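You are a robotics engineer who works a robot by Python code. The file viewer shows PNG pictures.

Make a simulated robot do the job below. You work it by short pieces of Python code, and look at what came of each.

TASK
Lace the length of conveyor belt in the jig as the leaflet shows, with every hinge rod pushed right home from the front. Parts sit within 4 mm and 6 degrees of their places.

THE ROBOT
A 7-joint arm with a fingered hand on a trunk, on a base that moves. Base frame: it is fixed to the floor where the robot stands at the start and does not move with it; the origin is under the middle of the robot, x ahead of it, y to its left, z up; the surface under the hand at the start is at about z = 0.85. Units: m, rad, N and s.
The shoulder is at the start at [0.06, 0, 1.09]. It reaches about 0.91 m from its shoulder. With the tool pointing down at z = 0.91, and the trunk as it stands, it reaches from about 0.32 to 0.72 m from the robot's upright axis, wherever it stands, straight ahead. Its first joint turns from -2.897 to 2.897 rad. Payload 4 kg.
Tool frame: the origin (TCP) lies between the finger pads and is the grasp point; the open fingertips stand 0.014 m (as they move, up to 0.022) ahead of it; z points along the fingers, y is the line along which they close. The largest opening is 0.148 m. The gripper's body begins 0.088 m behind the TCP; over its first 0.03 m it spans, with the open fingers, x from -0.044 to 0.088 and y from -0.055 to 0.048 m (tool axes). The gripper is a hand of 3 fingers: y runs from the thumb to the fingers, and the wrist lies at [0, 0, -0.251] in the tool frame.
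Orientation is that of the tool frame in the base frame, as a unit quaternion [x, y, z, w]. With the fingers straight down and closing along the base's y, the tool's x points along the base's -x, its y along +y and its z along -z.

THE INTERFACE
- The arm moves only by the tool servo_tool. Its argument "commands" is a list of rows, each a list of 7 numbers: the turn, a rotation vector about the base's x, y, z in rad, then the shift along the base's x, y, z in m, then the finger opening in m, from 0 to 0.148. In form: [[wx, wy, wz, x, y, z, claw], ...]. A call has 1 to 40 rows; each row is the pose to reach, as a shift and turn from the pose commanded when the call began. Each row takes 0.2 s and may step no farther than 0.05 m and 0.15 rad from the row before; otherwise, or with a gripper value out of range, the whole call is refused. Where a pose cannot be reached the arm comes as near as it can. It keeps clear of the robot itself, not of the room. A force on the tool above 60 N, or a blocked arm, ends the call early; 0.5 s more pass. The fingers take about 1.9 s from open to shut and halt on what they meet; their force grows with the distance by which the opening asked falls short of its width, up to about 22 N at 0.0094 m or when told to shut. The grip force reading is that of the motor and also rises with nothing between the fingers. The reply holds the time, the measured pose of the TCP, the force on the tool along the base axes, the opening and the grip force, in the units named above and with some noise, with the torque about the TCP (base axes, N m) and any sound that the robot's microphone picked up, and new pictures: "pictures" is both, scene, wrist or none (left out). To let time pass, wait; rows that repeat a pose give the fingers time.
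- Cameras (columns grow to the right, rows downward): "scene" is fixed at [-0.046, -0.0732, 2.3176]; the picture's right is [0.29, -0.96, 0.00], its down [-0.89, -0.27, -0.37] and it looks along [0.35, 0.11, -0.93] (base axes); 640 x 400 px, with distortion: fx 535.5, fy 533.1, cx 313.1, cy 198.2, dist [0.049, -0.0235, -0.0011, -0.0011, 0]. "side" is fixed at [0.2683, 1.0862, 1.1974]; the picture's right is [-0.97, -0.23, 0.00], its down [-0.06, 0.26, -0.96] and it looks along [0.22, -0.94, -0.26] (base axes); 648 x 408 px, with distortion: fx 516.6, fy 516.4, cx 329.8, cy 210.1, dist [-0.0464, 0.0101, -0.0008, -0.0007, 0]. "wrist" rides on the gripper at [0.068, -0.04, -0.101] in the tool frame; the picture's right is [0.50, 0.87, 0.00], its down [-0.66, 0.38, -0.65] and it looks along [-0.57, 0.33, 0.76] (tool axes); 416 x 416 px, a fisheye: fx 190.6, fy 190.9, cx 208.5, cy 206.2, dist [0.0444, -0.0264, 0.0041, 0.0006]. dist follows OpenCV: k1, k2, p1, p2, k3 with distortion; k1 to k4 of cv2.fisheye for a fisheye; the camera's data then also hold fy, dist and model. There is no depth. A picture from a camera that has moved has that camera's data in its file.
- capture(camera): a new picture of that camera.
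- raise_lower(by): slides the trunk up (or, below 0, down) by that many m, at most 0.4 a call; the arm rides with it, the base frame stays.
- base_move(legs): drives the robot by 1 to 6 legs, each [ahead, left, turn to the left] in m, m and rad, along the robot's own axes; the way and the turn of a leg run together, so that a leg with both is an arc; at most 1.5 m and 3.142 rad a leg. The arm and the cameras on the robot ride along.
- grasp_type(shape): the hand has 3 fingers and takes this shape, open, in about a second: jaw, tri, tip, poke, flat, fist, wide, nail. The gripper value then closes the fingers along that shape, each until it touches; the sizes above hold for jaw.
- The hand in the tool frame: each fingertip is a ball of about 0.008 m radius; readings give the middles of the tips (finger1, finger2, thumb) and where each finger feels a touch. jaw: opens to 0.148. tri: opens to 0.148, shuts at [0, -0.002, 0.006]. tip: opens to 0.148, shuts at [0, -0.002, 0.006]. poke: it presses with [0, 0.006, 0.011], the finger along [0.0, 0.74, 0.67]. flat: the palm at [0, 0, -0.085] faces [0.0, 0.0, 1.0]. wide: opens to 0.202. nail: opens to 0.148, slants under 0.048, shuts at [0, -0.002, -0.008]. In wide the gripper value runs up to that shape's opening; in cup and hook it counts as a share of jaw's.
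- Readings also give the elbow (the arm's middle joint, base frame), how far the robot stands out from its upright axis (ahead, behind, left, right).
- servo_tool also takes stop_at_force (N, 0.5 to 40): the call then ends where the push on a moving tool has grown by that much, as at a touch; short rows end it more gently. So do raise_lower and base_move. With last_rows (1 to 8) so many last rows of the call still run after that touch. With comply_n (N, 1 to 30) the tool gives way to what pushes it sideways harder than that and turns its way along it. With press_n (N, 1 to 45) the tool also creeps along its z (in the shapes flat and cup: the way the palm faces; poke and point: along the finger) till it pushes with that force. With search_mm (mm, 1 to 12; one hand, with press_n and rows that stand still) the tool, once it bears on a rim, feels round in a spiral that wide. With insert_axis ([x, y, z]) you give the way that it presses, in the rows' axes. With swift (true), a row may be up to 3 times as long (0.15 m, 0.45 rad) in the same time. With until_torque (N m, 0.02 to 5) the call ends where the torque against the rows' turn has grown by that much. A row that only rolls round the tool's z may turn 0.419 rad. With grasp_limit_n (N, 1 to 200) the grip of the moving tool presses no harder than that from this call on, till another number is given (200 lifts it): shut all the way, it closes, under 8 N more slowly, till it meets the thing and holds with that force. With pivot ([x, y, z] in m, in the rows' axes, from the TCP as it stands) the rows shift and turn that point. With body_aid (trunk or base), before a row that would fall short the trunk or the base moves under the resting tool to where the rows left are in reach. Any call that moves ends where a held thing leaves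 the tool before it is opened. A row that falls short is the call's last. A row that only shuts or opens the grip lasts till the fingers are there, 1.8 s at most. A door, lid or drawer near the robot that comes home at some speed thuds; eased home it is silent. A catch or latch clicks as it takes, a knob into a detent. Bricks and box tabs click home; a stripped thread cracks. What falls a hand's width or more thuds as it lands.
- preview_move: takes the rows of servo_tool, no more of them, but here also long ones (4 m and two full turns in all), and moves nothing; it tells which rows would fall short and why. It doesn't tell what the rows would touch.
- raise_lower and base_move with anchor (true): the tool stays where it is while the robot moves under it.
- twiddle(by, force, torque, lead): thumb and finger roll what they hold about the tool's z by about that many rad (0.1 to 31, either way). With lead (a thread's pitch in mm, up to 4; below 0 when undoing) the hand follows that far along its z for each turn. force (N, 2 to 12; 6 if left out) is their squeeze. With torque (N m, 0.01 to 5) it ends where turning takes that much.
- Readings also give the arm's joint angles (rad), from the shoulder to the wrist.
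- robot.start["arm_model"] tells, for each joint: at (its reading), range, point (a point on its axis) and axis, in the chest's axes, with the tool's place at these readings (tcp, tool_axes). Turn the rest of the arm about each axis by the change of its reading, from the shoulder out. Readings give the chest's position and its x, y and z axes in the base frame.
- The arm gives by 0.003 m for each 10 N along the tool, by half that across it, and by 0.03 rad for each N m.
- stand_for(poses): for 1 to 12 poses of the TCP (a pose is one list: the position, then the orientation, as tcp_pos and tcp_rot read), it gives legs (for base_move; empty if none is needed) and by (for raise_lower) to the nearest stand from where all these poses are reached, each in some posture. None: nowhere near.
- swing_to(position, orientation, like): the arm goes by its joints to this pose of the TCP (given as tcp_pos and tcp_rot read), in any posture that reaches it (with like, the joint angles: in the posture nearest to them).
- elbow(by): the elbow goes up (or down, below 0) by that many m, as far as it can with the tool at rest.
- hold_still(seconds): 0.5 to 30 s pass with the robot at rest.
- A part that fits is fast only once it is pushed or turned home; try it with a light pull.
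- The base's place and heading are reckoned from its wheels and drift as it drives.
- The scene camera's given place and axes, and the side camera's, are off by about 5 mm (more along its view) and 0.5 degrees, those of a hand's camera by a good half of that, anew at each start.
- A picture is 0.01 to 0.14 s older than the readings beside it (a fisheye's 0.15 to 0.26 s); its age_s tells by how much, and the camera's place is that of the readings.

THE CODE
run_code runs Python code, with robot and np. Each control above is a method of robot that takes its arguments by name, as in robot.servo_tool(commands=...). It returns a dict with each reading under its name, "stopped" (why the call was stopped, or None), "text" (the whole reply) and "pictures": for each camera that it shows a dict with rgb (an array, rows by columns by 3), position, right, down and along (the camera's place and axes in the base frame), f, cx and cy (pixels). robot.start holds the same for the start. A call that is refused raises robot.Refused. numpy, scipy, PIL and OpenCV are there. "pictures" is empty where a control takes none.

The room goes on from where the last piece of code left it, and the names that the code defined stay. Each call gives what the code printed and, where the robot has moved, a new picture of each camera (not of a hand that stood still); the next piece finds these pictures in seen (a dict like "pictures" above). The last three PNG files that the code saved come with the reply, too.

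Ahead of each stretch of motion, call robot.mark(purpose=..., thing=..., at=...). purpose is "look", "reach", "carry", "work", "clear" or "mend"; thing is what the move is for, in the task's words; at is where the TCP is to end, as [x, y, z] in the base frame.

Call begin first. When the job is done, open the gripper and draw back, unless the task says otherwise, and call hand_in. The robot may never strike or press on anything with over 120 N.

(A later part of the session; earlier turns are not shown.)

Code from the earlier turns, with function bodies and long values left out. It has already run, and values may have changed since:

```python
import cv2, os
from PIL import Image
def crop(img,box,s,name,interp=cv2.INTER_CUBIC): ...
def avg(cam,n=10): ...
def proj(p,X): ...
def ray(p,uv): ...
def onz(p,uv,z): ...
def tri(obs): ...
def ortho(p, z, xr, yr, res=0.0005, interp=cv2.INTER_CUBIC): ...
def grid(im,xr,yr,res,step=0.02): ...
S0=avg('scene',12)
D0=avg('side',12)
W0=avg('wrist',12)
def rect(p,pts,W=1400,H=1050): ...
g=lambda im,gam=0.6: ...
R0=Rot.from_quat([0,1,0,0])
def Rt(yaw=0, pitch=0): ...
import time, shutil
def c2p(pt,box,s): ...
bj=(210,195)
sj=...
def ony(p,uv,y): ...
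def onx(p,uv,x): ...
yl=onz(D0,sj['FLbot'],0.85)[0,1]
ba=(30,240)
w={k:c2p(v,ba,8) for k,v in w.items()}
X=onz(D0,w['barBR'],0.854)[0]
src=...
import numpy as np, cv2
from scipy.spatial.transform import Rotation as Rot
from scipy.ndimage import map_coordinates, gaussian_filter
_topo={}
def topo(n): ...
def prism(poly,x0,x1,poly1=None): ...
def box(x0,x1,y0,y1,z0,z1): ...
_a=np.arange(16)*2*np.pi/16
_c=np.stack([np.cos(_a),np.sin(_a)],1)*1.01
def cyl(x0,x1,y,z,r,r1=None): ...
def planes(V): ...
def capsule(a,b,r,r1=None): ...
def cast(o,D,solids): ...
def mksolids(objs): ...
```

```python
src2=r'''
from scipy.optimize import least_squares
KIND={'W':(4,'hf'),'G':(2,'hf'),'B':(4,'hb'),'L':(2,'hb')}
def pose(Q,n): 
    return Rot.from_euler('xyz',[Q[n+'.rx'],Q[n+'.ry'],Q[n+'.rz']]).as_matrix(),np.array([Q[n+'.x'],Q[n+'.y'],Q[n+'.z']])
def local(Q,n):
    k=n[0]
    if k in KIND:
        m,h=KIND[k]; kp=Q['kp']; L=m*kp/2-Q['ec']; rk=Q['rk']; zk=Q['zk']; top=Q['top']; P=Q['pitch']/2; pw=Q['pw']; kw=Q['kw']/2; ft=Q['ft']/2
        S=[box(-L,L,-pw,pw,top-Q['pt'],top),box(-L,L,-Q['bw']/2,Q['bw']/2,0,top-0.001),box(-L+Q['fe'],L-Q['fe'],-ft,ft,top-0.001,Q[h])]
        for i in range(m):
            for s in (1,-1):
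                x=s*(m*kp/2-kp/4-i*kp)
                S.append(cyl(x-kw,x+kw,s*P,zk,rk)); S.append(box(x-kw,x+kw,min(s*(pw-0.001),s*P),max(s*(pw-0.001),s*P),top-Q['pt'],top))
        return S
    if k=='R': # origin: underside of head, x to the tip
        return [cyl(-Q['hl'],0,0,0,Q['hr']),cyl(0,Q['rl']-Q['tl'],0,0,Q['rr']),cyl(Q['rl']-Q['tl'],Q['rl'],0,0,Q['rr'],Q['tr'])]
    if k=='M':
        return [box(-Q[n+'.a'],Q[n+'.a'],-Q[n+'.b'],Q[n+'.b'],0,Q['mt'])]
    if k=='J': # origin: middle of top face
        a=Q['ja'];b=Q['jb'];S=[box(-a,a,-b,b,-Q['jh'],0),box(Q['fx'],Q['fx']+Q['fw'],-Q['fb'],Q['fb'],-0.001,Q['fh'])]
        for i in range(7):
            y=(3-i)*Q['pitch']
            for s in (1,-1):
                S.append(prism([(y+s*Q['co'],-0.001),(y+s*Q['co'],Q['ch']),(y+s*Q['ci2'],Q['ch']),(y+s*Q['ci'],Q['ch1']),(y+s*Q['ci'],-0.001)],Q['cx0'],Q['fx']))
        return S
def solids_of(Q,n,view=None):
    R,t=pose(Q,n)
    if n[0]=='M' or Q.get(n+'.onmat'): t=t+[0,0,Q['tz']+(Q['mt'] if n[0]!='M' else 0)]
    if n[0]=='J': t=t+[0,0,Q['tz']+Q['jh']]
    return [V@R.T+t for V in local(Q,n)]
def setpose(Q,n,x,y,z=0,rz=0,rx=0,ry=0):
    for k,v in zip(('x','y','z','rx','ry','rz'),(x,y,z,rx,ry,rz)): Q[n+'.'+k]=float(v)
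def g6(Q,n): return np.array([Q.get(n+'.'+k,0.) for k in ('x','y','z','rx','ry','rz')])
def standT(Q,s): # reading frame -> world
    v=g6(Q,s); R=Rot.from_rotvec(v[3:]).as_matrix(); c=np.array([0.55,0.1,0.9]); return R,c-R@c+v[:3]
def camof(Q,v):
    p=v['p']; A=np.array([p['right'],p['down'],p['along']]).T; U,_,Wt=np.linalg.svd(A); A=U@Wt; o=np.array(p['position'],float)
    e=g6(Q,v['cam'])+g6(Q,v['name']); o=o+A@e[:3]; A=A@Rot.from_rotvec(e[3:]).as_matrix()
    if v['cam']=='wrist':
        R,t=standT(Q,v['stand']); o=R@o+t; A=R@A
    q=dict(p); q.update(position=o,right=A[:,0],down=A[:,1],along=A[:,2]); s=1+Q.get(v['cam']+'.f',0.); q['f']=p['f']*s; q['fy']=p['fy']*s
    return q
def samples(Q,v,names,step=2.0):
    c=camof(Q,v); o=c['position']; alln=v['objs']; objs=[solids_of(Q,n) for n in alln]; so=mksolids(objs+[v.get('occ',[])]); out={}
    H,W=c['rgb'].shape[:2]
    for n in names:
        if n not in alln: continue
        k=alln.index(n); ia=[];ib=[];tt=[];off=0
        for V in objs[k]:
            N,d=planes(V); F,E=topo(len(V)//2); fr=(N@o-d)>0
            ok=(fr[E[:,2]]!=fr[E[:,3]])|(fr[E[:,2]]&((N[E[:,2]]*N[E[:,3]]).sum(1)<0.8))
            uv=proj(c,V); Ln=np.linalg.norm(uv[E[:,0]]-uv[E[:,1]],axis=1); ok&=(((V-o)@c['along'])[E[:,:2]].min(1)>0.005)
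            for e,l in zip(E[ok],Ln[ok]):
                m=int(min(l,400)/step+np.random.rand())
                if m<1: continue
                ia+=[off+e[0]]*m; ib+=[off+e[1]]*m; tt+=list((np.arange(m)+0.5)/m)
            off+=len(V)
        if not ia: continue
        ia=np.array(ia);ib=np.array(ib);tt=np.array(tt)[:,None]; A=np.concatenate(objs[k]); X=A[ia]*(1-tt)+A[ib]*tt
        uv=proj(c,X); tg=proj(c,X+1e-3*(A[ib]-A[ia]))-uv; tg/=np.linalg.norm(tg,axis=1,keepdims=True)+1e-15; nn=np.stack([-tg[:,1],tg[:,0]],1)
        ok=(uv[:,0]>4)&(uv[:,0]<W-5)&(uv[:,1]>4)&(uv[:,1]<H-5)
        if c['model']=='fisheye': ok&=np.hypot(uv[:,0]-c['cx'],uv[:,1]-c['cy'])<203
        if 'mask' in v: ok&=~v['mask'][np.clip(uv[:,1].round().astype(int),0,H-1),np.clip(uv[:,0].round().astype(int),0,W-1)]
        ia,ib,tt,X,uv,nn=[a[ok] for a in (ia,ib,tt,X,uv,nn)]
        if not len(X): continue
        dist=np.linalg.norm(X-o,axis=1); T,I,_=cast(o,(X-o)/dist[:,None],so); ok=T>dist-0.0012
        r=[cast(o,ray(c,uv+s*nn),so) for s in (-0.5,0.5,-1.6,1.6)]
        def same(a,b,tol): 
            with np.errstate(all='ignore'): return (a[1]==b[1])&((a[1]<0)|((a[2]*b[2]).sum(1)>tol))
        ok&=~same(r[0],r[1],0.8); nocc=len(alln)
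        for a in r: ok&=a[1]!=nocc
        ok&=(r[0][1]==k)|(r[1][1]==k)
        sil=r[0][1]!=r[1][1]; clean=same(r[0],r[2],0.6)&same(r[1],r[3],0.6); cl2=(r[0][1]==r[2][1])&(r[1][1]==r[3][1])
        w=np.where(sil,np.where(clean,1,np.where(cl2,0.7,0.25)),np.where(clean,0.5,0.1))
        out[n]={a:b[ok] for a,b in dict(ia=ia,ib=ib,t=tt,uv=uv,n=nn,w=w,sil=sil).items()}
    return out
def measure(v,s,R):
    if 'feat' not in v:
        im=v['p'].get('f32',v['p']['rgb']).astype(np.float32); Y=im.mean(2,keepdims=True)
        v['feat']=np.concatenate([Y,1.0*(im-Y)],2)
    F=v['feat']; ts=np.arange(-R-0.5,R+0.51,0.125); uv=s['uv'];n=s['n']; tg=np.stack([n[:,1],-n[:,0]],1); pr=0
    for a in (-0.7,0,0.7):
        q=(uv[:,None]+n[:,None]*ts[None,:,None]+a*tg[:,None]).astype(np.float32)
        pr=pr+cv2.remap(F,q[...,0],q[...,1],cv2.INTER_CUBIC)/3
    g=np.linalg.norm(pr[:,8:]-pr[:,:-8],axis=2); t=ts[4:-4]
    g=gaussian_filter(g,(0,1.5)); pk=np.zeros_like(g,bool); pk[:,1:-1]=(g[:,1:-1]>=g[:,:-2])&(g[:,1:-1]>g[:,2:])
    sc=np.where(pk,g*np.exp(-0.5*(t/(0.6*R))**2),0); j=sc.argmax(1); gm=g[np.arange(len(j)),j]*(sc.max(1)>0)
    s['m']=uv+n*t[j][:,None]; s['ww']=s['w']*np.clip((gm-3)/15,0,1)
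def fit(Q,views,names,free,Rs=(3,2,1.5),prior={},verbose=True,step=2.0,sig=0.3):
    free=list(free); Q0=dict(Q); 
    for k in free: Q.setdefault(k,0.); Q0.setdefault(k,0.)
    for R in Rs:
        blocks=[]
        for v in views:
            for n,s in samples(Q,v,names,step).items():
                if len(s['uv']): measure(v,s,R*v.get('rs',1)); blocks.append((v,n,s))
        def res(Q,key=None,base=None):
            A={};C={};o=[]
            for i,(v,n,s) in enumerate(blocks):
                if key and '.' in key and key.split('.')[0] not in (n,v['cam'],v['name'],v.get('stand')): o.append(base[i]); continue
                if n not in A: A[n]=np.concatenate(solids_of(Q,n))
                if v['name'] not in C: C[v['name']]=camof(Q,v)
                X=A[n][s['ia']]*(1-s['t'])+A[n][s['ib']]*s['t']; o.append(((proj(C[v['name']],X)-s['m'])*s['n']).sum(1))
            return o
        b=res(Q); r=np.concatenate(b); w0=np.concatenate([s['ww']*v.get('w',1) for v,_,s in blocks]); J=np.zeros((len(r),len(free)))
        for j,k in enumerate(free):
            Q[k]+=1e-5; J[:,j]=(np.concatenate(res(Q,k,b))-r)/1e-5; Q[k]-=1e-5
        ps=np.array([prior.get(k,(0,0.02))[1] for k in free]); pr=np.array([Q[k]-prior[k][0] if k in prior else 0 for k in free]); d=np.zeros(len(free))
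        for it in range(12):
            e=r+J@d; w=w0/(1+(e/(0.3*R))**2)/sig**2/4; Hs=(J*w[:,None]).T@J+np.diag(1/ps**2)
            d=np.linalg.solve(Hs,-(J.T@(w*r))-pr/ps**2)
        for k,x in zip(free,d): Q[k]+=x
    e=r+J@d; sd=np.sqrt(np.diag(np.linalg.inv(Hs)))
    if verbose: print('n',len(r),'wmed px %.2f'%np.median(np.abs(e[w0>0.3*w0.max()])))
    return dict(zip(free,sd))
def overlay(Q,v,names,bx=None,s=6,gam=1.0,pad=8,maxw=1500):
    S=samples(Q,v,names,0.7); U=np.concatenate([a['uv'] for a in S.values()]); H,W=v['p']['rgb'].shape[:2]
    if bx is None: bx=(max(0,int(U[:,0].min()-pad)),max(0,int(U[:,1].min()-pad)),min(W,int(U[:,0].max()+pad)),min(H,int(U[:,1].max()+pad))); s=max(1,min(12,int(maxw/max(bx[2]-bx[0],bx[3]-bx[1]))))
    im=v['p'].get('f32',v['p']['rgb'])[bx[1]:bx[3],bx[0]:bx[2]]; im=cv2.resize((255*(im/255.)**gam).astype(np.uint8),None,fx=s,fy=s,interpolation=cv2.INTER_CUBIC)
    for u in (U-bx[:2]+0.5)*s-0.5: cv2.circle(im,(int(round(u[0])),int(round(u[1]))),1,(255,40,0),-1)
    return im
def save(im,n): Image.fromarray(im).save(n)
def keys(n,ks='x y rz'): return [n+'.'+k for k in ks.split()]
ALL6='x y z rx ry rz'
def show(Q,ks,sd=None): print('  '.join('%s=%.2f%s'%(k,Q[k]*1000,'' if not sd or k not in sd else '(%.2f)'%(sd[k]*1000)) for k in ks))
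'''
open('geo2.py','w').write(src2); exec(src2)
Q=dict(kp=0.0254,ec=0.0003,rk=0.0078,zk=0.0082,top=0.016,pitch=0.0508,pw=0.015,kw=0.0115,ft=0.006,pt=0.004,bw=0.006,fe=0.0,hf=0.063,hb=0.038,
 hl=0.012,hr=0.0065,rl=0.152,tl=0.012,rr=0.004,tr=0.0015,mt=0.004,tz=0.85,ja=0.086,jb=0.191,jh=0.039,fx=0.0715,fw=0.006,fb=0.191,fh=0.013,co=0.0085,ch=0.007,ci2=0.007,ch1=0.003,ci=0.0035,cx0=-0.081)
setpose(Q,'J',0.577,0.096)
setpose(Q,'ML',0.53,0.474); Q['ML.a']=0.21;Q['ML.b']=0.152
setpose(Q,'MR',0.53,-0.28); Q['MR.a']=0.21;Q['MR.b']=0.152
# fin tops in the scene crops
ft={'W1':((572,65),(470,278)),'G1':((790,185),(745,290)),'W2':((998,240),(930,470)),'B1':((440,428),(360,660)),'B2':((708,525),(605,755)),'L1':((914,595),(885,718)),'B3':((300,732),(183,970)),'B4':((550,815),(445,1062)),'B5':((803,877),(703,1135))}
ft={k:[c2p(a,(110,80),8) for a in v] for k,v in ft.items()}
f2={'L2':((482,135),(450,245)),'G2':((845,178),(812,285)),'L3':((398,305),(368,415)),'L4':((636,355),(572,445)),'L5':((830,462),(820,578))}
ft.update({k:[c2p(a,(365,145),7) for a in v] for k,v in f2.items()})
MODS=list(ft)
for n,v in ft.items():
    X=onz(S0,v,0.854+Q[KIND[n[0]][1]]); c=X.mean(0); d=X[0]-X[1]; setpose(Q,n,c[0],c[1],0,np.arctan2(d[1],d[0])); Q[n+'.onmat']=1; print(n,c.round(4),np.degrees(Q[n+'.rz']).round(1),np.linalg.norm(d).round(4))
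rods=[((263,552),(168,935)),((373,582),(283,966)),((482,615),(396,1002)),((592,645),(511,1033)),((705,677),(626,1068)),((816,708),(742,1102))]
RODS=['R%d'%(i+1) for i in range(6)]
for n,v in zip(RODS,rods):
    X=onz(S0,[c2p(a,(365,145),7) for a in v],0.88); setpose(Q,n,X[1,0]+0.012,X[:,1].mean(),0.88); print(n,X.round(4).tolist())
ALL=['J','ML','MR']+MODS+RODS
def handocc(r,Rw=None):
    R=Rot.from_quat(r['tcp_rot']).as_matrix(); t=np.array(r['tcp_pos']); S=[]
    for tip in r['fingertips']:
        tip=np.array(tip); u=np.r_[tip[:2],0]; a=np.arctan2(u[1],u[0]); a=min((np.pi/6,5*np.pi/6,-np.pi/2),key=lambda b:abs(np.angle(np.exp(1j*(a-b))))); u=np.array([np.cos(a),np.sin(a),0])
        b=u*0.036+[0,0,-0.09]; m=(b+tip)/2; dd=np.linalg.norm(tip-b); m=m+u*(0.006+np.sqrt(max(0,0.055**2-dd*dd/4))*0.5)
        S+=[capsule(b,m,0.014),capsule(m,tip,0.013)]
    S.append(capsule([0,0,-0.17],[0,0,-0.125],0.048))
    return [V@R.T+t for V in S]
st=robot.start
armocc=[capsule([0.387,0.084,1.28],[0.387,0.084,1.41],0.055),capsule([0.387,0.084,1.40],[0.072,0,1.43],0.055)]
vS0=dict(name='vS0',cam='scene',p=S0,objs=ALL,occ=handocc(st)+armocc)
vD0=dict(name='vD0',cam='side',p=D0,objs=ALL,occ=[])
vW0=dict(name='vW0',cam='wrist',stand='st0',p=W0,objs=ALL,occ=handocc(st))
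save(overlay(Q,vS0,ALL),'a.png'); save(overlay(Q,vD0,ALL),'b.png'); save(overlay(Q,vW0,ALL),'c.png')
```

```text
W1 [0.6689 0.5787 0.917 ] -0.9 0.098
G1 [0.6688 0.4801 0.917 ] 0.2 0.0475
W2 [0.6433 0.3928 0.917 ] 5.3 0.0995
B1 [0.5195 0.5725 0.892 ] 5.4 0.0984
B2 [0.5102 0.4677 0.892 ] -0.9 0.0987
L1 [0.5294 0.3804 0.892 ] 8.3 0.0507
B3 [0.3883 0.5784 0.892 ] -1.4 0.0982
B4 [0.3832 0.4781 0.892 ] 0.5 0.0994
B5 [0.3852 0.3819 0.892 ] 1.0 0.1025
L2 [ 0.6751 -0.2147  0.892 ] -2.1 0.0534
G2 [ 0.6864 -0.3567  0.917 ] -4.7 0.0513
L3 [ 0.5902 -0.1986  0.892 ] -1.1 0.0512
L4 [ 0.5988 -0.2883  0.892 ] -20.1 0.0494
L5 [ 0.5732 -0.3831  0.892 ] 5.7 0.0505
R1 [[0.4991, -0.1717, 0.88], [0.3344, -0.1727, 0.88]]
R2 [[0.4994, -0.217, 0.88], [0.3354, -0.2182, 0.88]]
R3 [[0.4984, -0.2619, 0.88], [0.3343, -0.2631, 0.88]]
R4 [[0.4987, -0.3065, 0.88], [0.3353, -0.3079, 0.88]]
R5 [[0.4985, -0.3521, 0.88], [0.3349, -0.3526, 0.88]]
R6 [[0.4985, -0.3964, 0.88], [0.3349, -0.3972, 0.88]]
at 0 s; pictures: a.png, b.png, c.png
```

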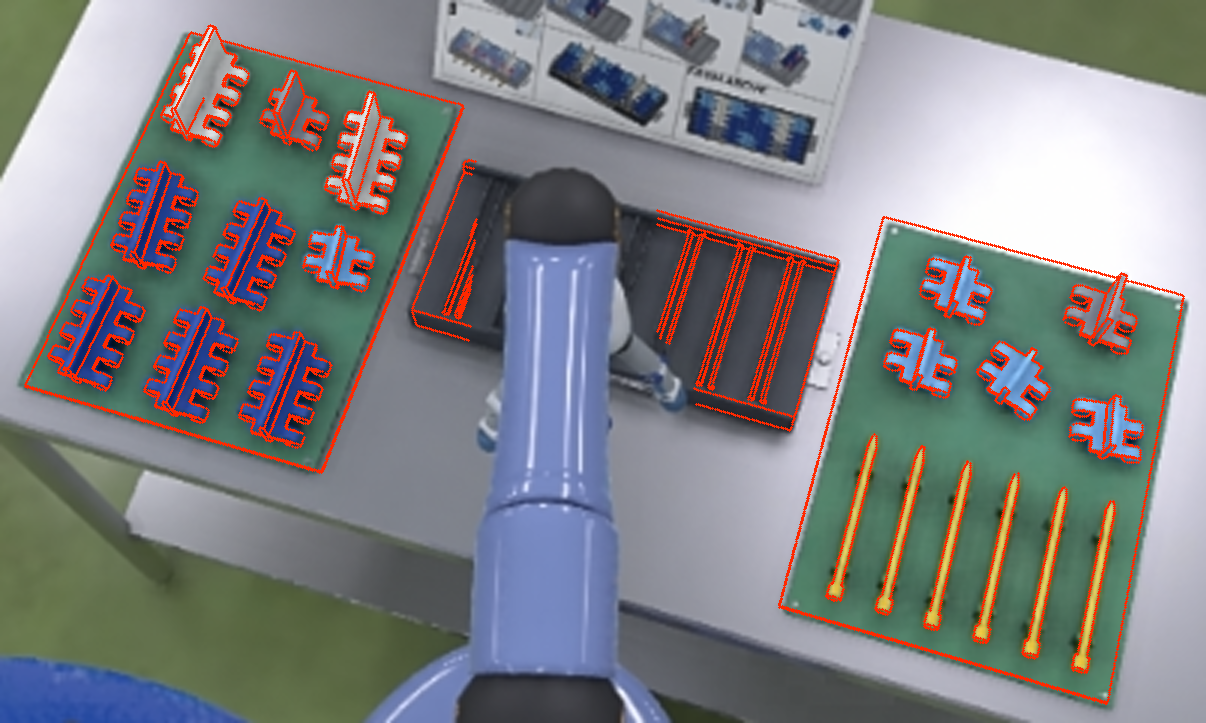

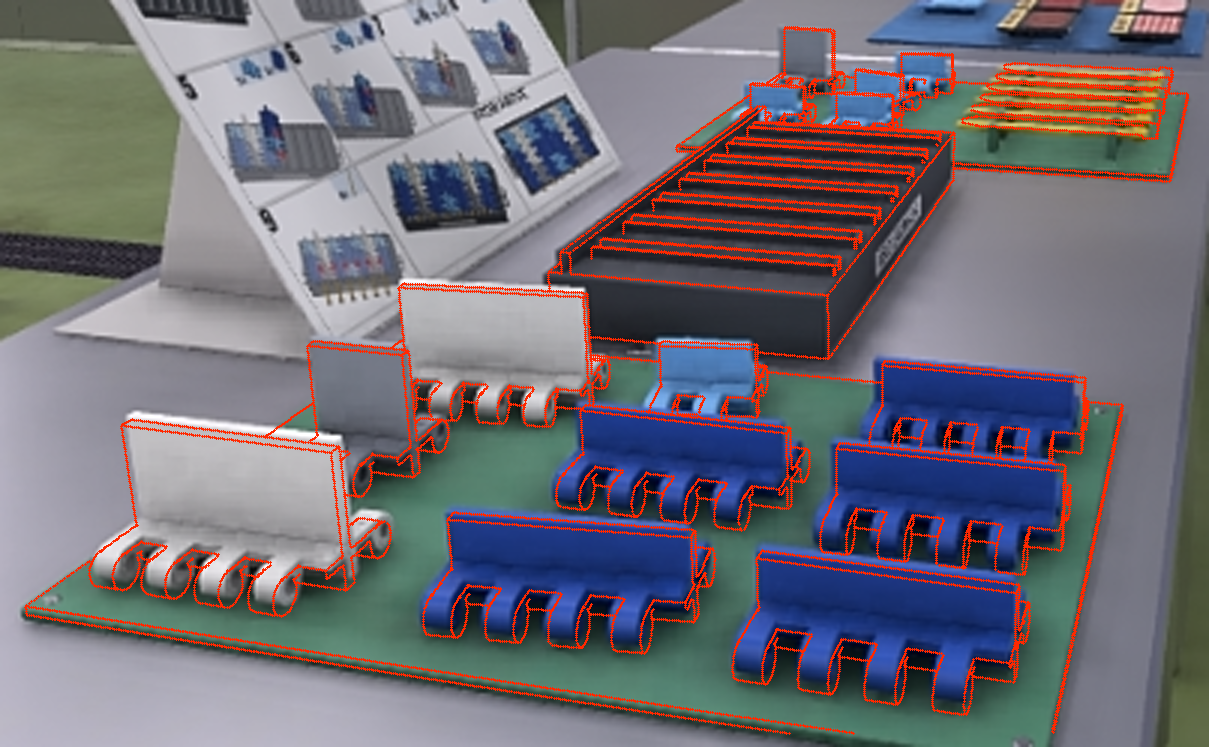

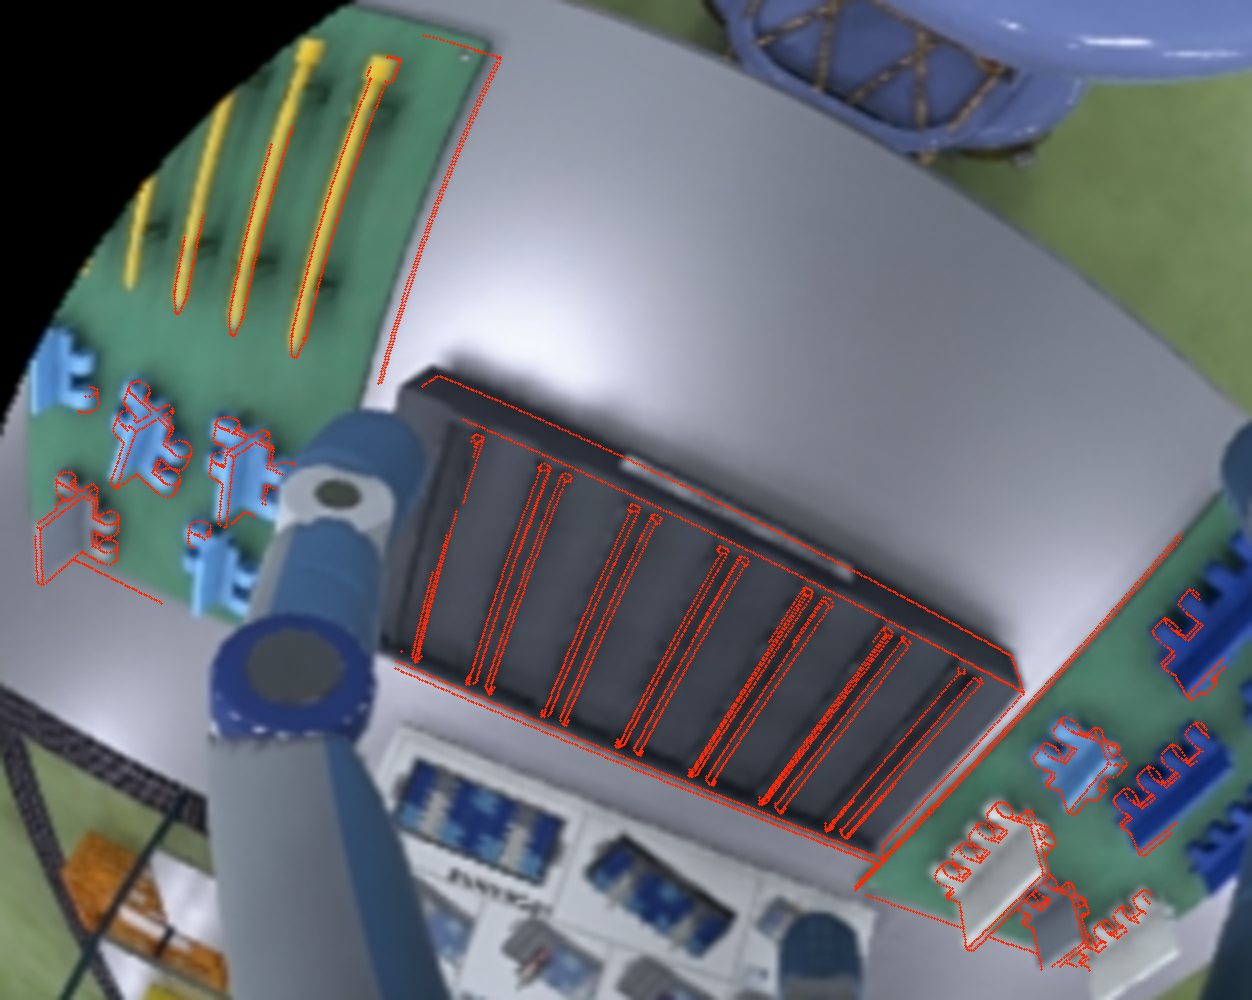

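```python
PRI={}
for c,(a,b) in dict(scene=(0.005,0.008),side=(0.005,0.008),wrist=(0.002,0.004)).items():
    for k in 'xyz': PRI[c+'.'+k]=(0,a); PRI[c+'.r'+k]=(0,b)
PRI['tz']=(0.85,0.003)
CAM=keys('scene',ALL6)+keys('side',ALL6)+keys('wrist',ALL6)
OB=sum([keys(n) for n in ['J','ML','MR']+MODS],[])+sum([keys(n,'x y z rz') for n in RODS],[])+['ML.a','ML.b','MR.a','MR.b']
t0=time.time()
V=[vS0,vD0,vW0]
fit(Q,V,ALL,CAM+['ML.a','ML.b','MR.a','MR.b','ML.x','ML.y','MR.x','MR.y'],Rs=(5,4,3),prior=PRI)
DIM=['kp','ec','rk','zk','top','pitch','pw','kw','ft','pt','bw','hf','hb','hl','hr','rl','rr','mt','ja','jb','jh','fx','fh','fw','tz']
sd=fit(Q,V,ALL,CAM+OB+DIM,Rs=(3,2.5,2,1.5,1.5),prior=PRI)
print(time.time()-t0)
show(Q,CAM,sd);show(Q,DIM,sd)
for n in ALL: show(Q,keys(n,'x y z rz'),sd)
save(overlay(Q,vD0,['W1','G1','W2','B1']),'a.png'); save(overlay(Q,vD0,['J'],gam=0.6),'b.png'); save(overlay(Q,vW0,ALL),'c.png')
```

```text
n 11434 wmed px 0.40
n 11706 wmed px 0.13
21.813337802886963
scene.x=0.29(2.57)  scene.y=0.47(2.73)  scene.z=2.02(3.22)  scene.rx=-0.27(1.61)  scene.ry=2.34(1.51)  scene.rz=-0.30(2.11)  side.x=-0.15(2.70)  side.y=1.10(1.71)  side.z=0.05(2.79)  side.rx=1.51(0.31)  side.ry=4.52(2.19)  side.rz=0.33(0.71)  wrist.x=0.07(1.64)  wrist.y=0.49(1.59)  wrist.z=-0.73(1.55)  wrist.rx=-3.97(1.36)  wrist.ry=-0.93(1.67)  wrist.rz=-2.72(1.81)
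kp=25.37(0.07)  ec=0.35(0.08)  rk=7.82(0.06)  zk=9.30(0.14)  top=16.76(0.15)  pitch=50.60(0.14)  pw=16.34(0.13)  kw=11.83(0.09)  ft=5.80(0.15)  pt=0.12(0.13)  bw=0.76(0.51)  hf=64.65(0.23)  hb=38.74(0.16)  hl=11.75(0.67)  hr=5.45(0.27)  rl=148.84(0.86)  rr=3.21(0.08)  mt=4.62(0.12)  ja=85.91(0.28)  jb=194.30(0.51)  jh=38.87(0.19)  fx=74.72(0.55)  fh=17.01(0.41)  fw=-0.04(0.29)  tz=849.18(1.77)
J.x=575.14(1.82)  J.y=92.80(1.76)  J.z=0.00  J.rz=-2.43(2.38)
ML.x=527.11(1.92)  ML.y=474.39(1.92)  ML.z=0.00  ML.rz=-3.01(2.34)
MR.x=524.92(2.06)  MR.y=-288.97(2.06)  MR.z=0.00  MR.rz=-2.70(2.37)
W1.x=668.04(2.14)  W1.y=571.51(2.13)  W1.z=0.00  W1.rz=-4.75(3.38)
G1.x=667.61(2.05)  G1.y=474.67(2.03)  G1.z=0.00  G1.rz=-10.92(7.36)
W2.x=642.25(1.96)  W2.y=387.40(1.93)  W2.z=0.00  W2.rz=86.94(4.48)
B1.x=520.10(2.00)  B1.y=568.02(2.03)  B1.z=0.00  B1.rz=92.65(3.60)
B2.x=511.34(1.89)  B2.y=462.43(1.90)  B2.z=0.00  B2.rz=10.12(4.02)
L1.x=529.45(1.85)  L1.y=376.35(1.84)  L1.z=0.00  L1.rz=120.17(7.16)
B3.x=387.90(1.93)  B3.y=572.35(1.99)  B3.z=0.00  B3.rz=-0.09(3.53)
B4.x=384.20(1.83)  B4.y=473.98(1.87)  B4.z=0.00  B4.rz=-6.78(4.21)
B5.x=387.39(1.76)  B5.y=378.48(1.78)  B5.z=0.00  B5.rz=-2.88(4.80)
L2.x=676.72(2.14)  L2.y=-218.91(2.09)  L2.z=0.00  L2.rz=-64.86(9.84)
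G2.x=686.62(2.29)  G2.y=-359.54(2.28)  G2.z=0.00  G2.rz=-122.53(9.63)
L3.x=590.26(2.01)  L3.y=-202.37(1.99)  L3.z=0.00  L3.rz=-46.38(8.43)
L4.x=597.64(2.11)  L4.y=-291.76(2.12)  L4.z=0.00  L4.rz=-341.87(8.72)
L5.x=573.06(2.21)  L5.y=-386.92(2.24)  L5.z=0.00  L5.rz=61.19(10.48)
R1.x=349.24(1.95)  R1.y=-175.78(1.86)  R1.z=878.86(1.76)  R1.rz=-1.28(4.06)
R2.x=349.52(2.05)  R2.y=-220.76(1.93)  R2.z=878.41(1.76)  R2.rz=-2.41(4.85)
R3.x=348.64(2.08)  R3.y=-265.76(1.99)  R3.z=879.05(1.76)  R3.rz=-0.39(4.94)
R4.x=349.00(2.14)  R4.y=-310.70(2.06)  R4.z=878.55(1.81)  R4.rz=-1.95(5.50)
R5.x=348.69(2.23)  R5.y=-355.49(2.14)  R5.z=879.37(1.82)  R5.rz=-2.73(5.72)
R6.x=348.07(2.24)  R6.y=-400.20(2.21)  R6.z=879.55(1.78)  R6.rz=-3.43(5.68)
at 0 s; pictures: a.png, b.png, c.png
```

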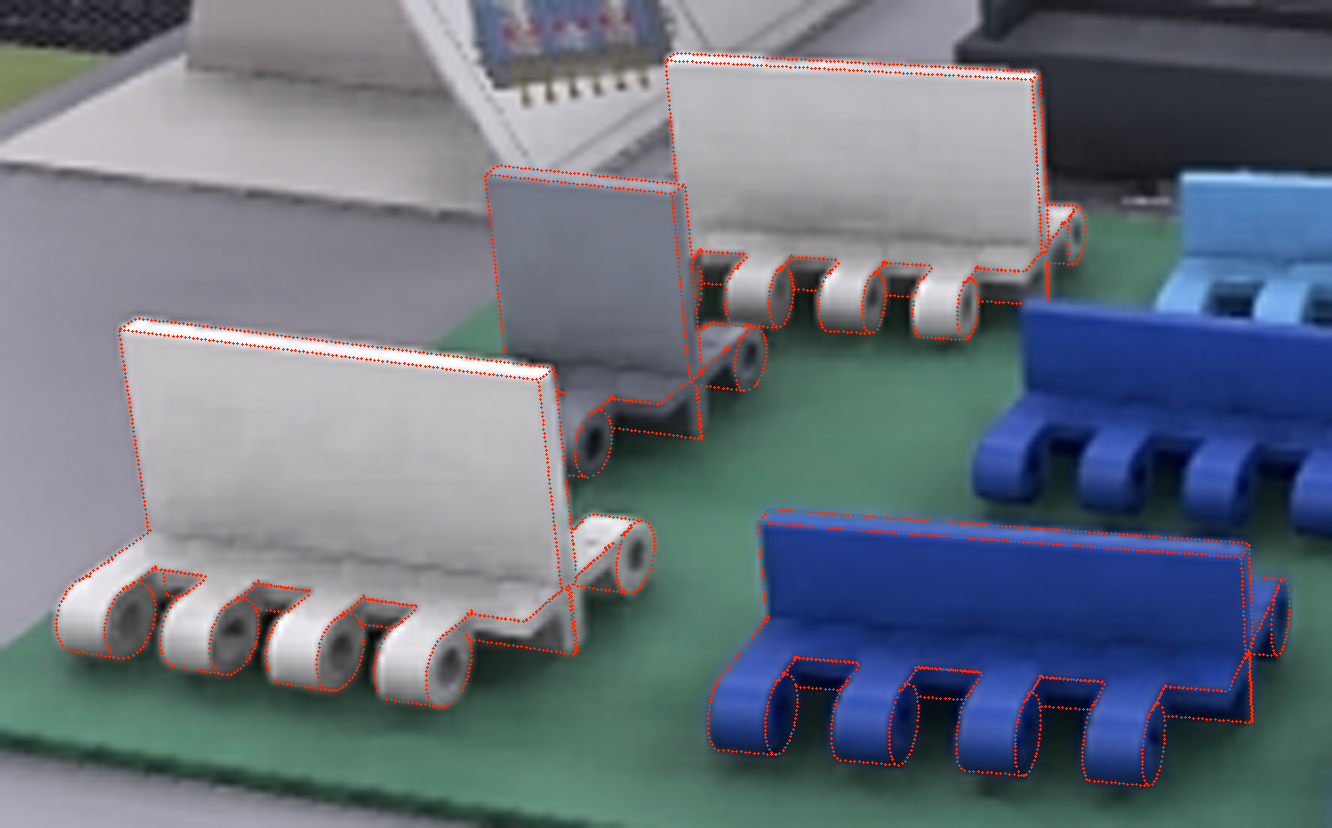

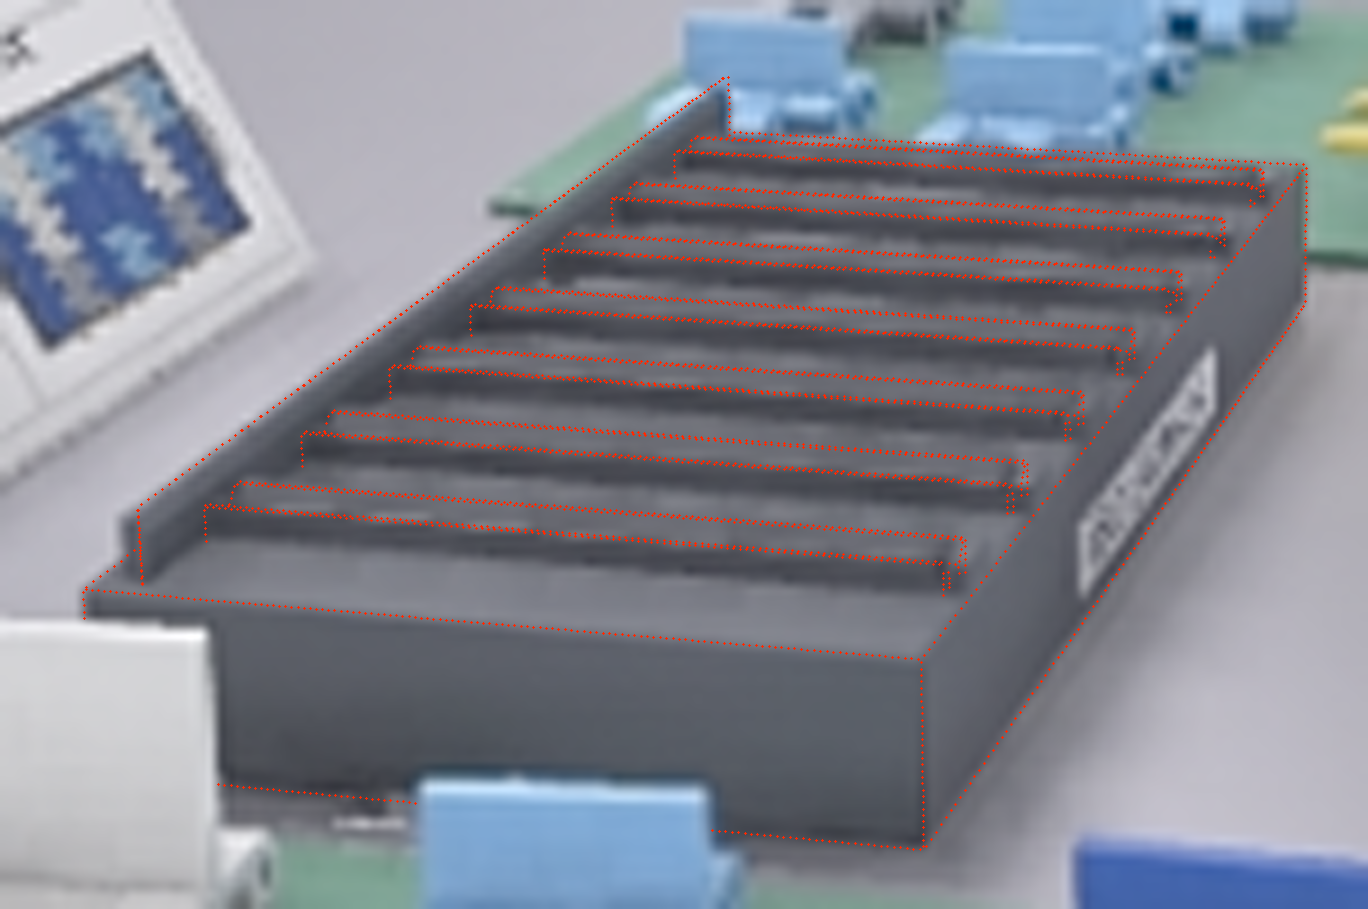

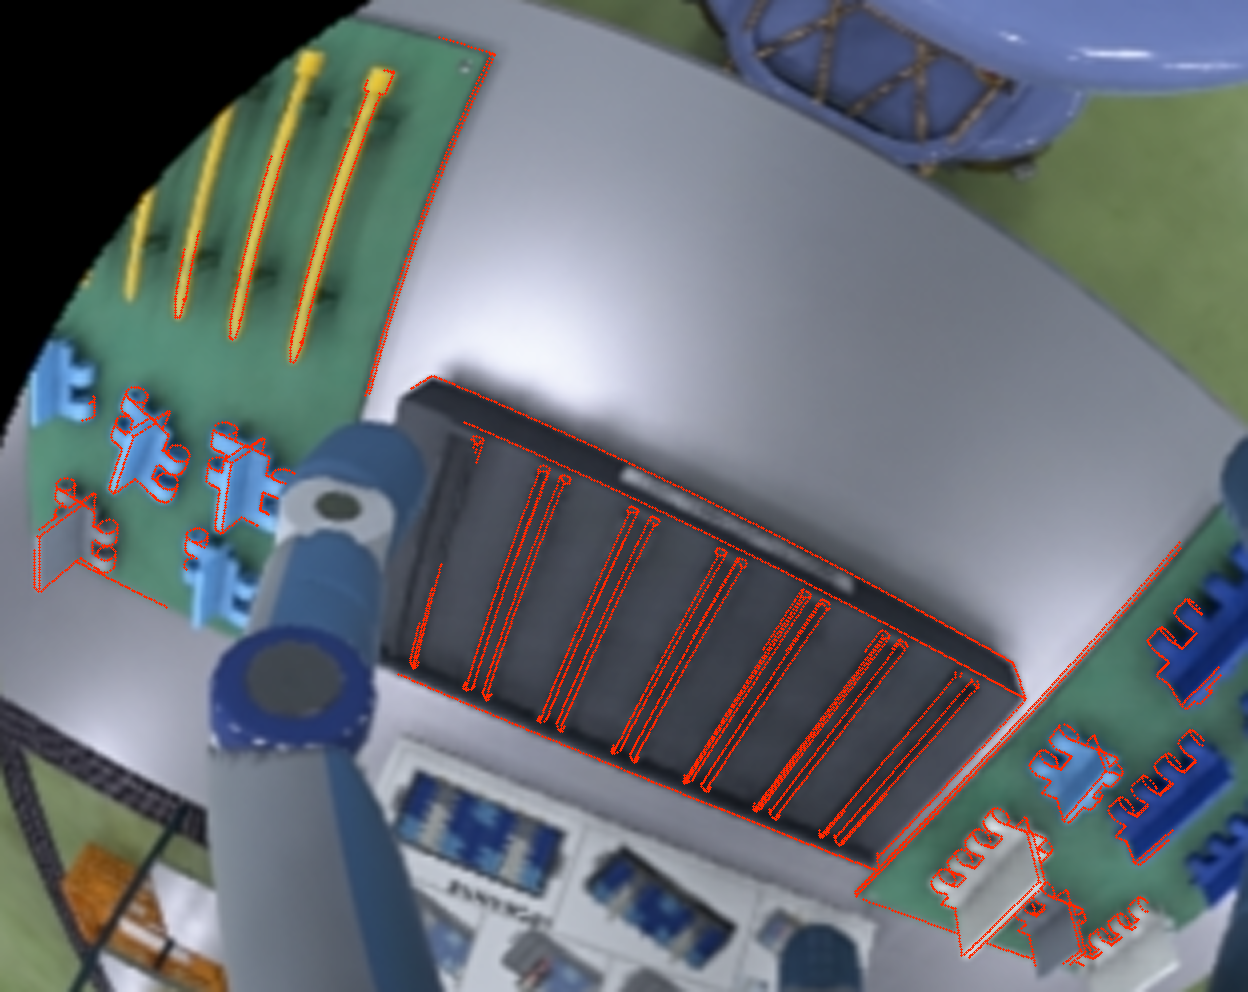

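```python
Q.update(pt=0.0035,bw=0.006,fw=0.005,fx=0.0735,fh=0.0135,fb=0.1943,pitch=0.0508,kp=0.0254)
DIM=['ec','rk','zk','top','pw','kw','hf','hb','hl','hr','rl','rr','mt','ja','jb','jh','fx','fh','tz']
sd=fit(Q,V,ALL,CAM+OB+DIM,Rs=(2,1.5,1.5),prior=PRI); show(Q,DIM,sd); show(Q,keys('J'),sd)
q0=[0,1,0,0]
print(robot.stand_for(poses=[[0.668,0.5715,0.90]+q0,[0.668,0.5715,0.97]+q0,[0.625,0.245,0.92]+q0,[0.6,0.194,0.99]+q0])['text'])
robot.mark(purpose='reach',thing='belt modules for the first rows',at=[0.387,0.464,1.146])
r=robot.base_move(legs=[[0,0.38,0]]); print(r['text'])
```

```text
n 11536 wmed px 0.13
ec=0.48(0.07)  rk=7.78(0.06)  zk=8.94(0.14)  top=16.49(0.15)  pw=16.11(0.13)  kw=11.85(0.08)  hf=64.42(0.17)  hb=38.49(0.13)  hl=11.52(0.81)  hr=5.47(0.26)  rl=149.59(1.00)  rr=3.22(0.08)  mt=4.77(0.11)  ja=86.10(0.20)  jb=194.79(0.27)  jh=38.71(0.16)  fx=73.92(0.44)  fh=13.55(0.45)  tz=848.51(1.54)
J.x=575.55(1.71)  J.y=92.43(1.76)  J.rz=-2.32(2.40)
legs: None
by: None
time_s: 3.2
tcp_pos: [0.3864, 0.4761, 1.1488]
tcp_rot: [-0.004, 1.0, 0.0, 0.001]
contact_force: [0.3, -0.5, 0.6]
ft_torque: [-0.01, -0.01, -0.03]
gripper_width: 0.1481
grasp_force: 0.1
shape: jaw
fingertips: [[0.071, 0.0406, 0.0068], [-0.0713, 0.0417, 0.0057], [0.0004, -0.0823, 0.0058]]
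joint angles: [-0.529, -0.072, -0.262, 1.841, -0.019, 1.368, -1.299]
elbow: [0.0743, 0.39, 1.4281]
trunk travel left (down, up): [-0.525, 0.065]
robot x, y, heading: [0.002, 0.3856, 0.012]
stands out: [0.47, 0.285, 0.329, 0.299]
chest position: [-0.0001, 0.3891, 1.0895]
chest axes: [[1.0, 0.0062, 0.0], [-0.0062, 1.0, -0.0003], [0.0, 0.0003, 1.0]]
at 3 s; pictures: scene, wrist, side
```

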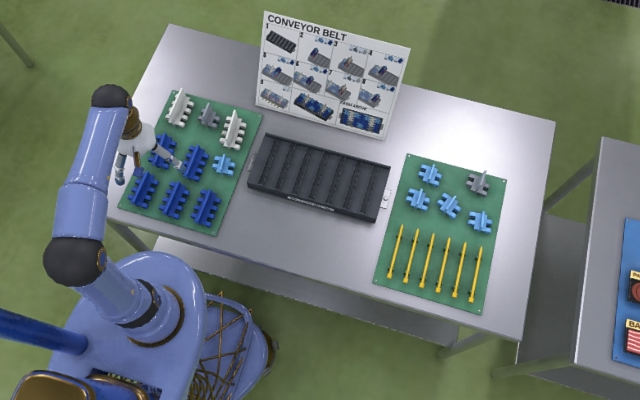

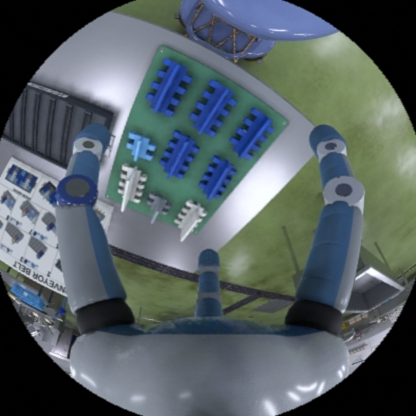

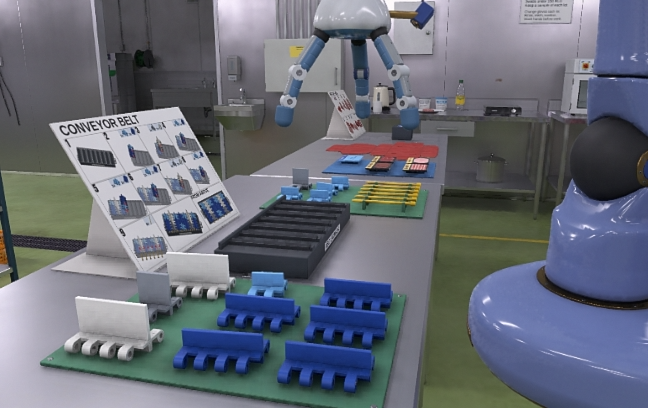

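```python
LAST=r
print(seen['wrist']['position'],seen['wrist']['along'],seen['wrist']['right'])
def rd(r): return np.array(r['tcp_pos']),Rot.from_quat(r['tcp_rot'])
VIEWS={}
def newview(cam,name,objs,n=4,stand=None,occ=None):
    p=avg(cam,n); v=dict(name=name,cam=cam,p=p,objs=list(objs),occ=[] if occ is None else occ)
    if cam=='wrist': v['stand']=stand
    VIEWS[name]=v; return v
vW1=newview('wrist','vW1',ALL,8,'stA',handocc(r))
print(vW1['p']['position'])
vS1=newview('scene','vS1',['J','MR']+RODS+['L2','L3','L4','L5','G2'],12)
sd=fit(Q,[vW1],ALL,keys('vW1',ALL6),Rs=(6,4,3,2,1.5)); show(Q,keys('vW1',ALL6),sd)
c=camof(Q,vW1); print(c['position'],c['along'],c['right']); c=camof(Q,vW0); print(c['position'],c['along'],c['right'])
p,R=rd(r)
for tgt in ([0.668,0.5715,0.905],[0.668,0.5715,0.98],[0.625,0.245,0.92],[0.6,0.194,0.99]):
    print(tgt,robot.preview_move(commands=[[0,0,0]+list(np.array(tgt)-p)+[0.04]])['text'])
save(overlay(Q,vW1,ALL),'a.png')
Image.fromarray(grid(ortho(dict(camof(Q,vS1),rgb=g(vS1['p']['f32'],0.6)),0.89,(0.46,0.69),(-0.13,0.32),0.0003,cv2.INTER_LANCZOS4),(0.46,0.69),(-0.13,0.32),0.0003,0.02)).save('b.png')
```

```text
[0.319  0.4342 1.2485] [ 0.5633  0.3301 -0.7574] [-5.050e-01  8.631e-01  6.000e-04]
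[0.319  0.4342 1.2485]
n 3093 wmed px 0.24
vW1.x=-2.16(0.40)  vW1.y=-5.90(0.52)  vW1.z=-3.16(0.20)  vW1.rx=-7.14(1.18)  vW1.ry=-5.18(0.84)  vW1.rz=-2.28(0.59)
[0.31421587 0.4289739  1.24779362] [ 0.57377487  0.32847935 -0.75025577] [-0.50475213  0.86322651 -0.00807992]
[0.31716053 0.04463689 1.2494561 ] [ 0.56992172  0.32696072 -0.75384741] [-0.5005597   0.86569696 -0.00295941]
[0.668, 0.5715, 0.905] every row is in reach
fingertips at the last pose, as now bent (base frame): [[0.597, 0.611, 0.898], [0.739, 0.612, 0.898], [0.668, 0.489, 0.898]]
[0.668, 0.5715, 0.98] every row is in reach
fingertips at the last pose, as now bent (base frame): [[0.597, 0.611, 0.973], [0.739, 0.612, 0.973], [0.668, 0.489, 0.973]]
[0.625, 0.245, 0.92] every row is in reach
fingertips at the last pose, as now bent (base frame): [[0.554, 0.285, 0.913], [0.696, 0.286, 0.913], [0.625, 0.162, 0.913]]
[0.6, 0.194, 0.99] every row is in reach
fingertips at the last pose, as now bent (base frame): [[0.529, 0.234, 0.983], [0.671, 0.235, 0.983], [0.6, 0.111, 0.983]]
at 3 s; pictures: scene, wrist, side, a.png, b.png
```

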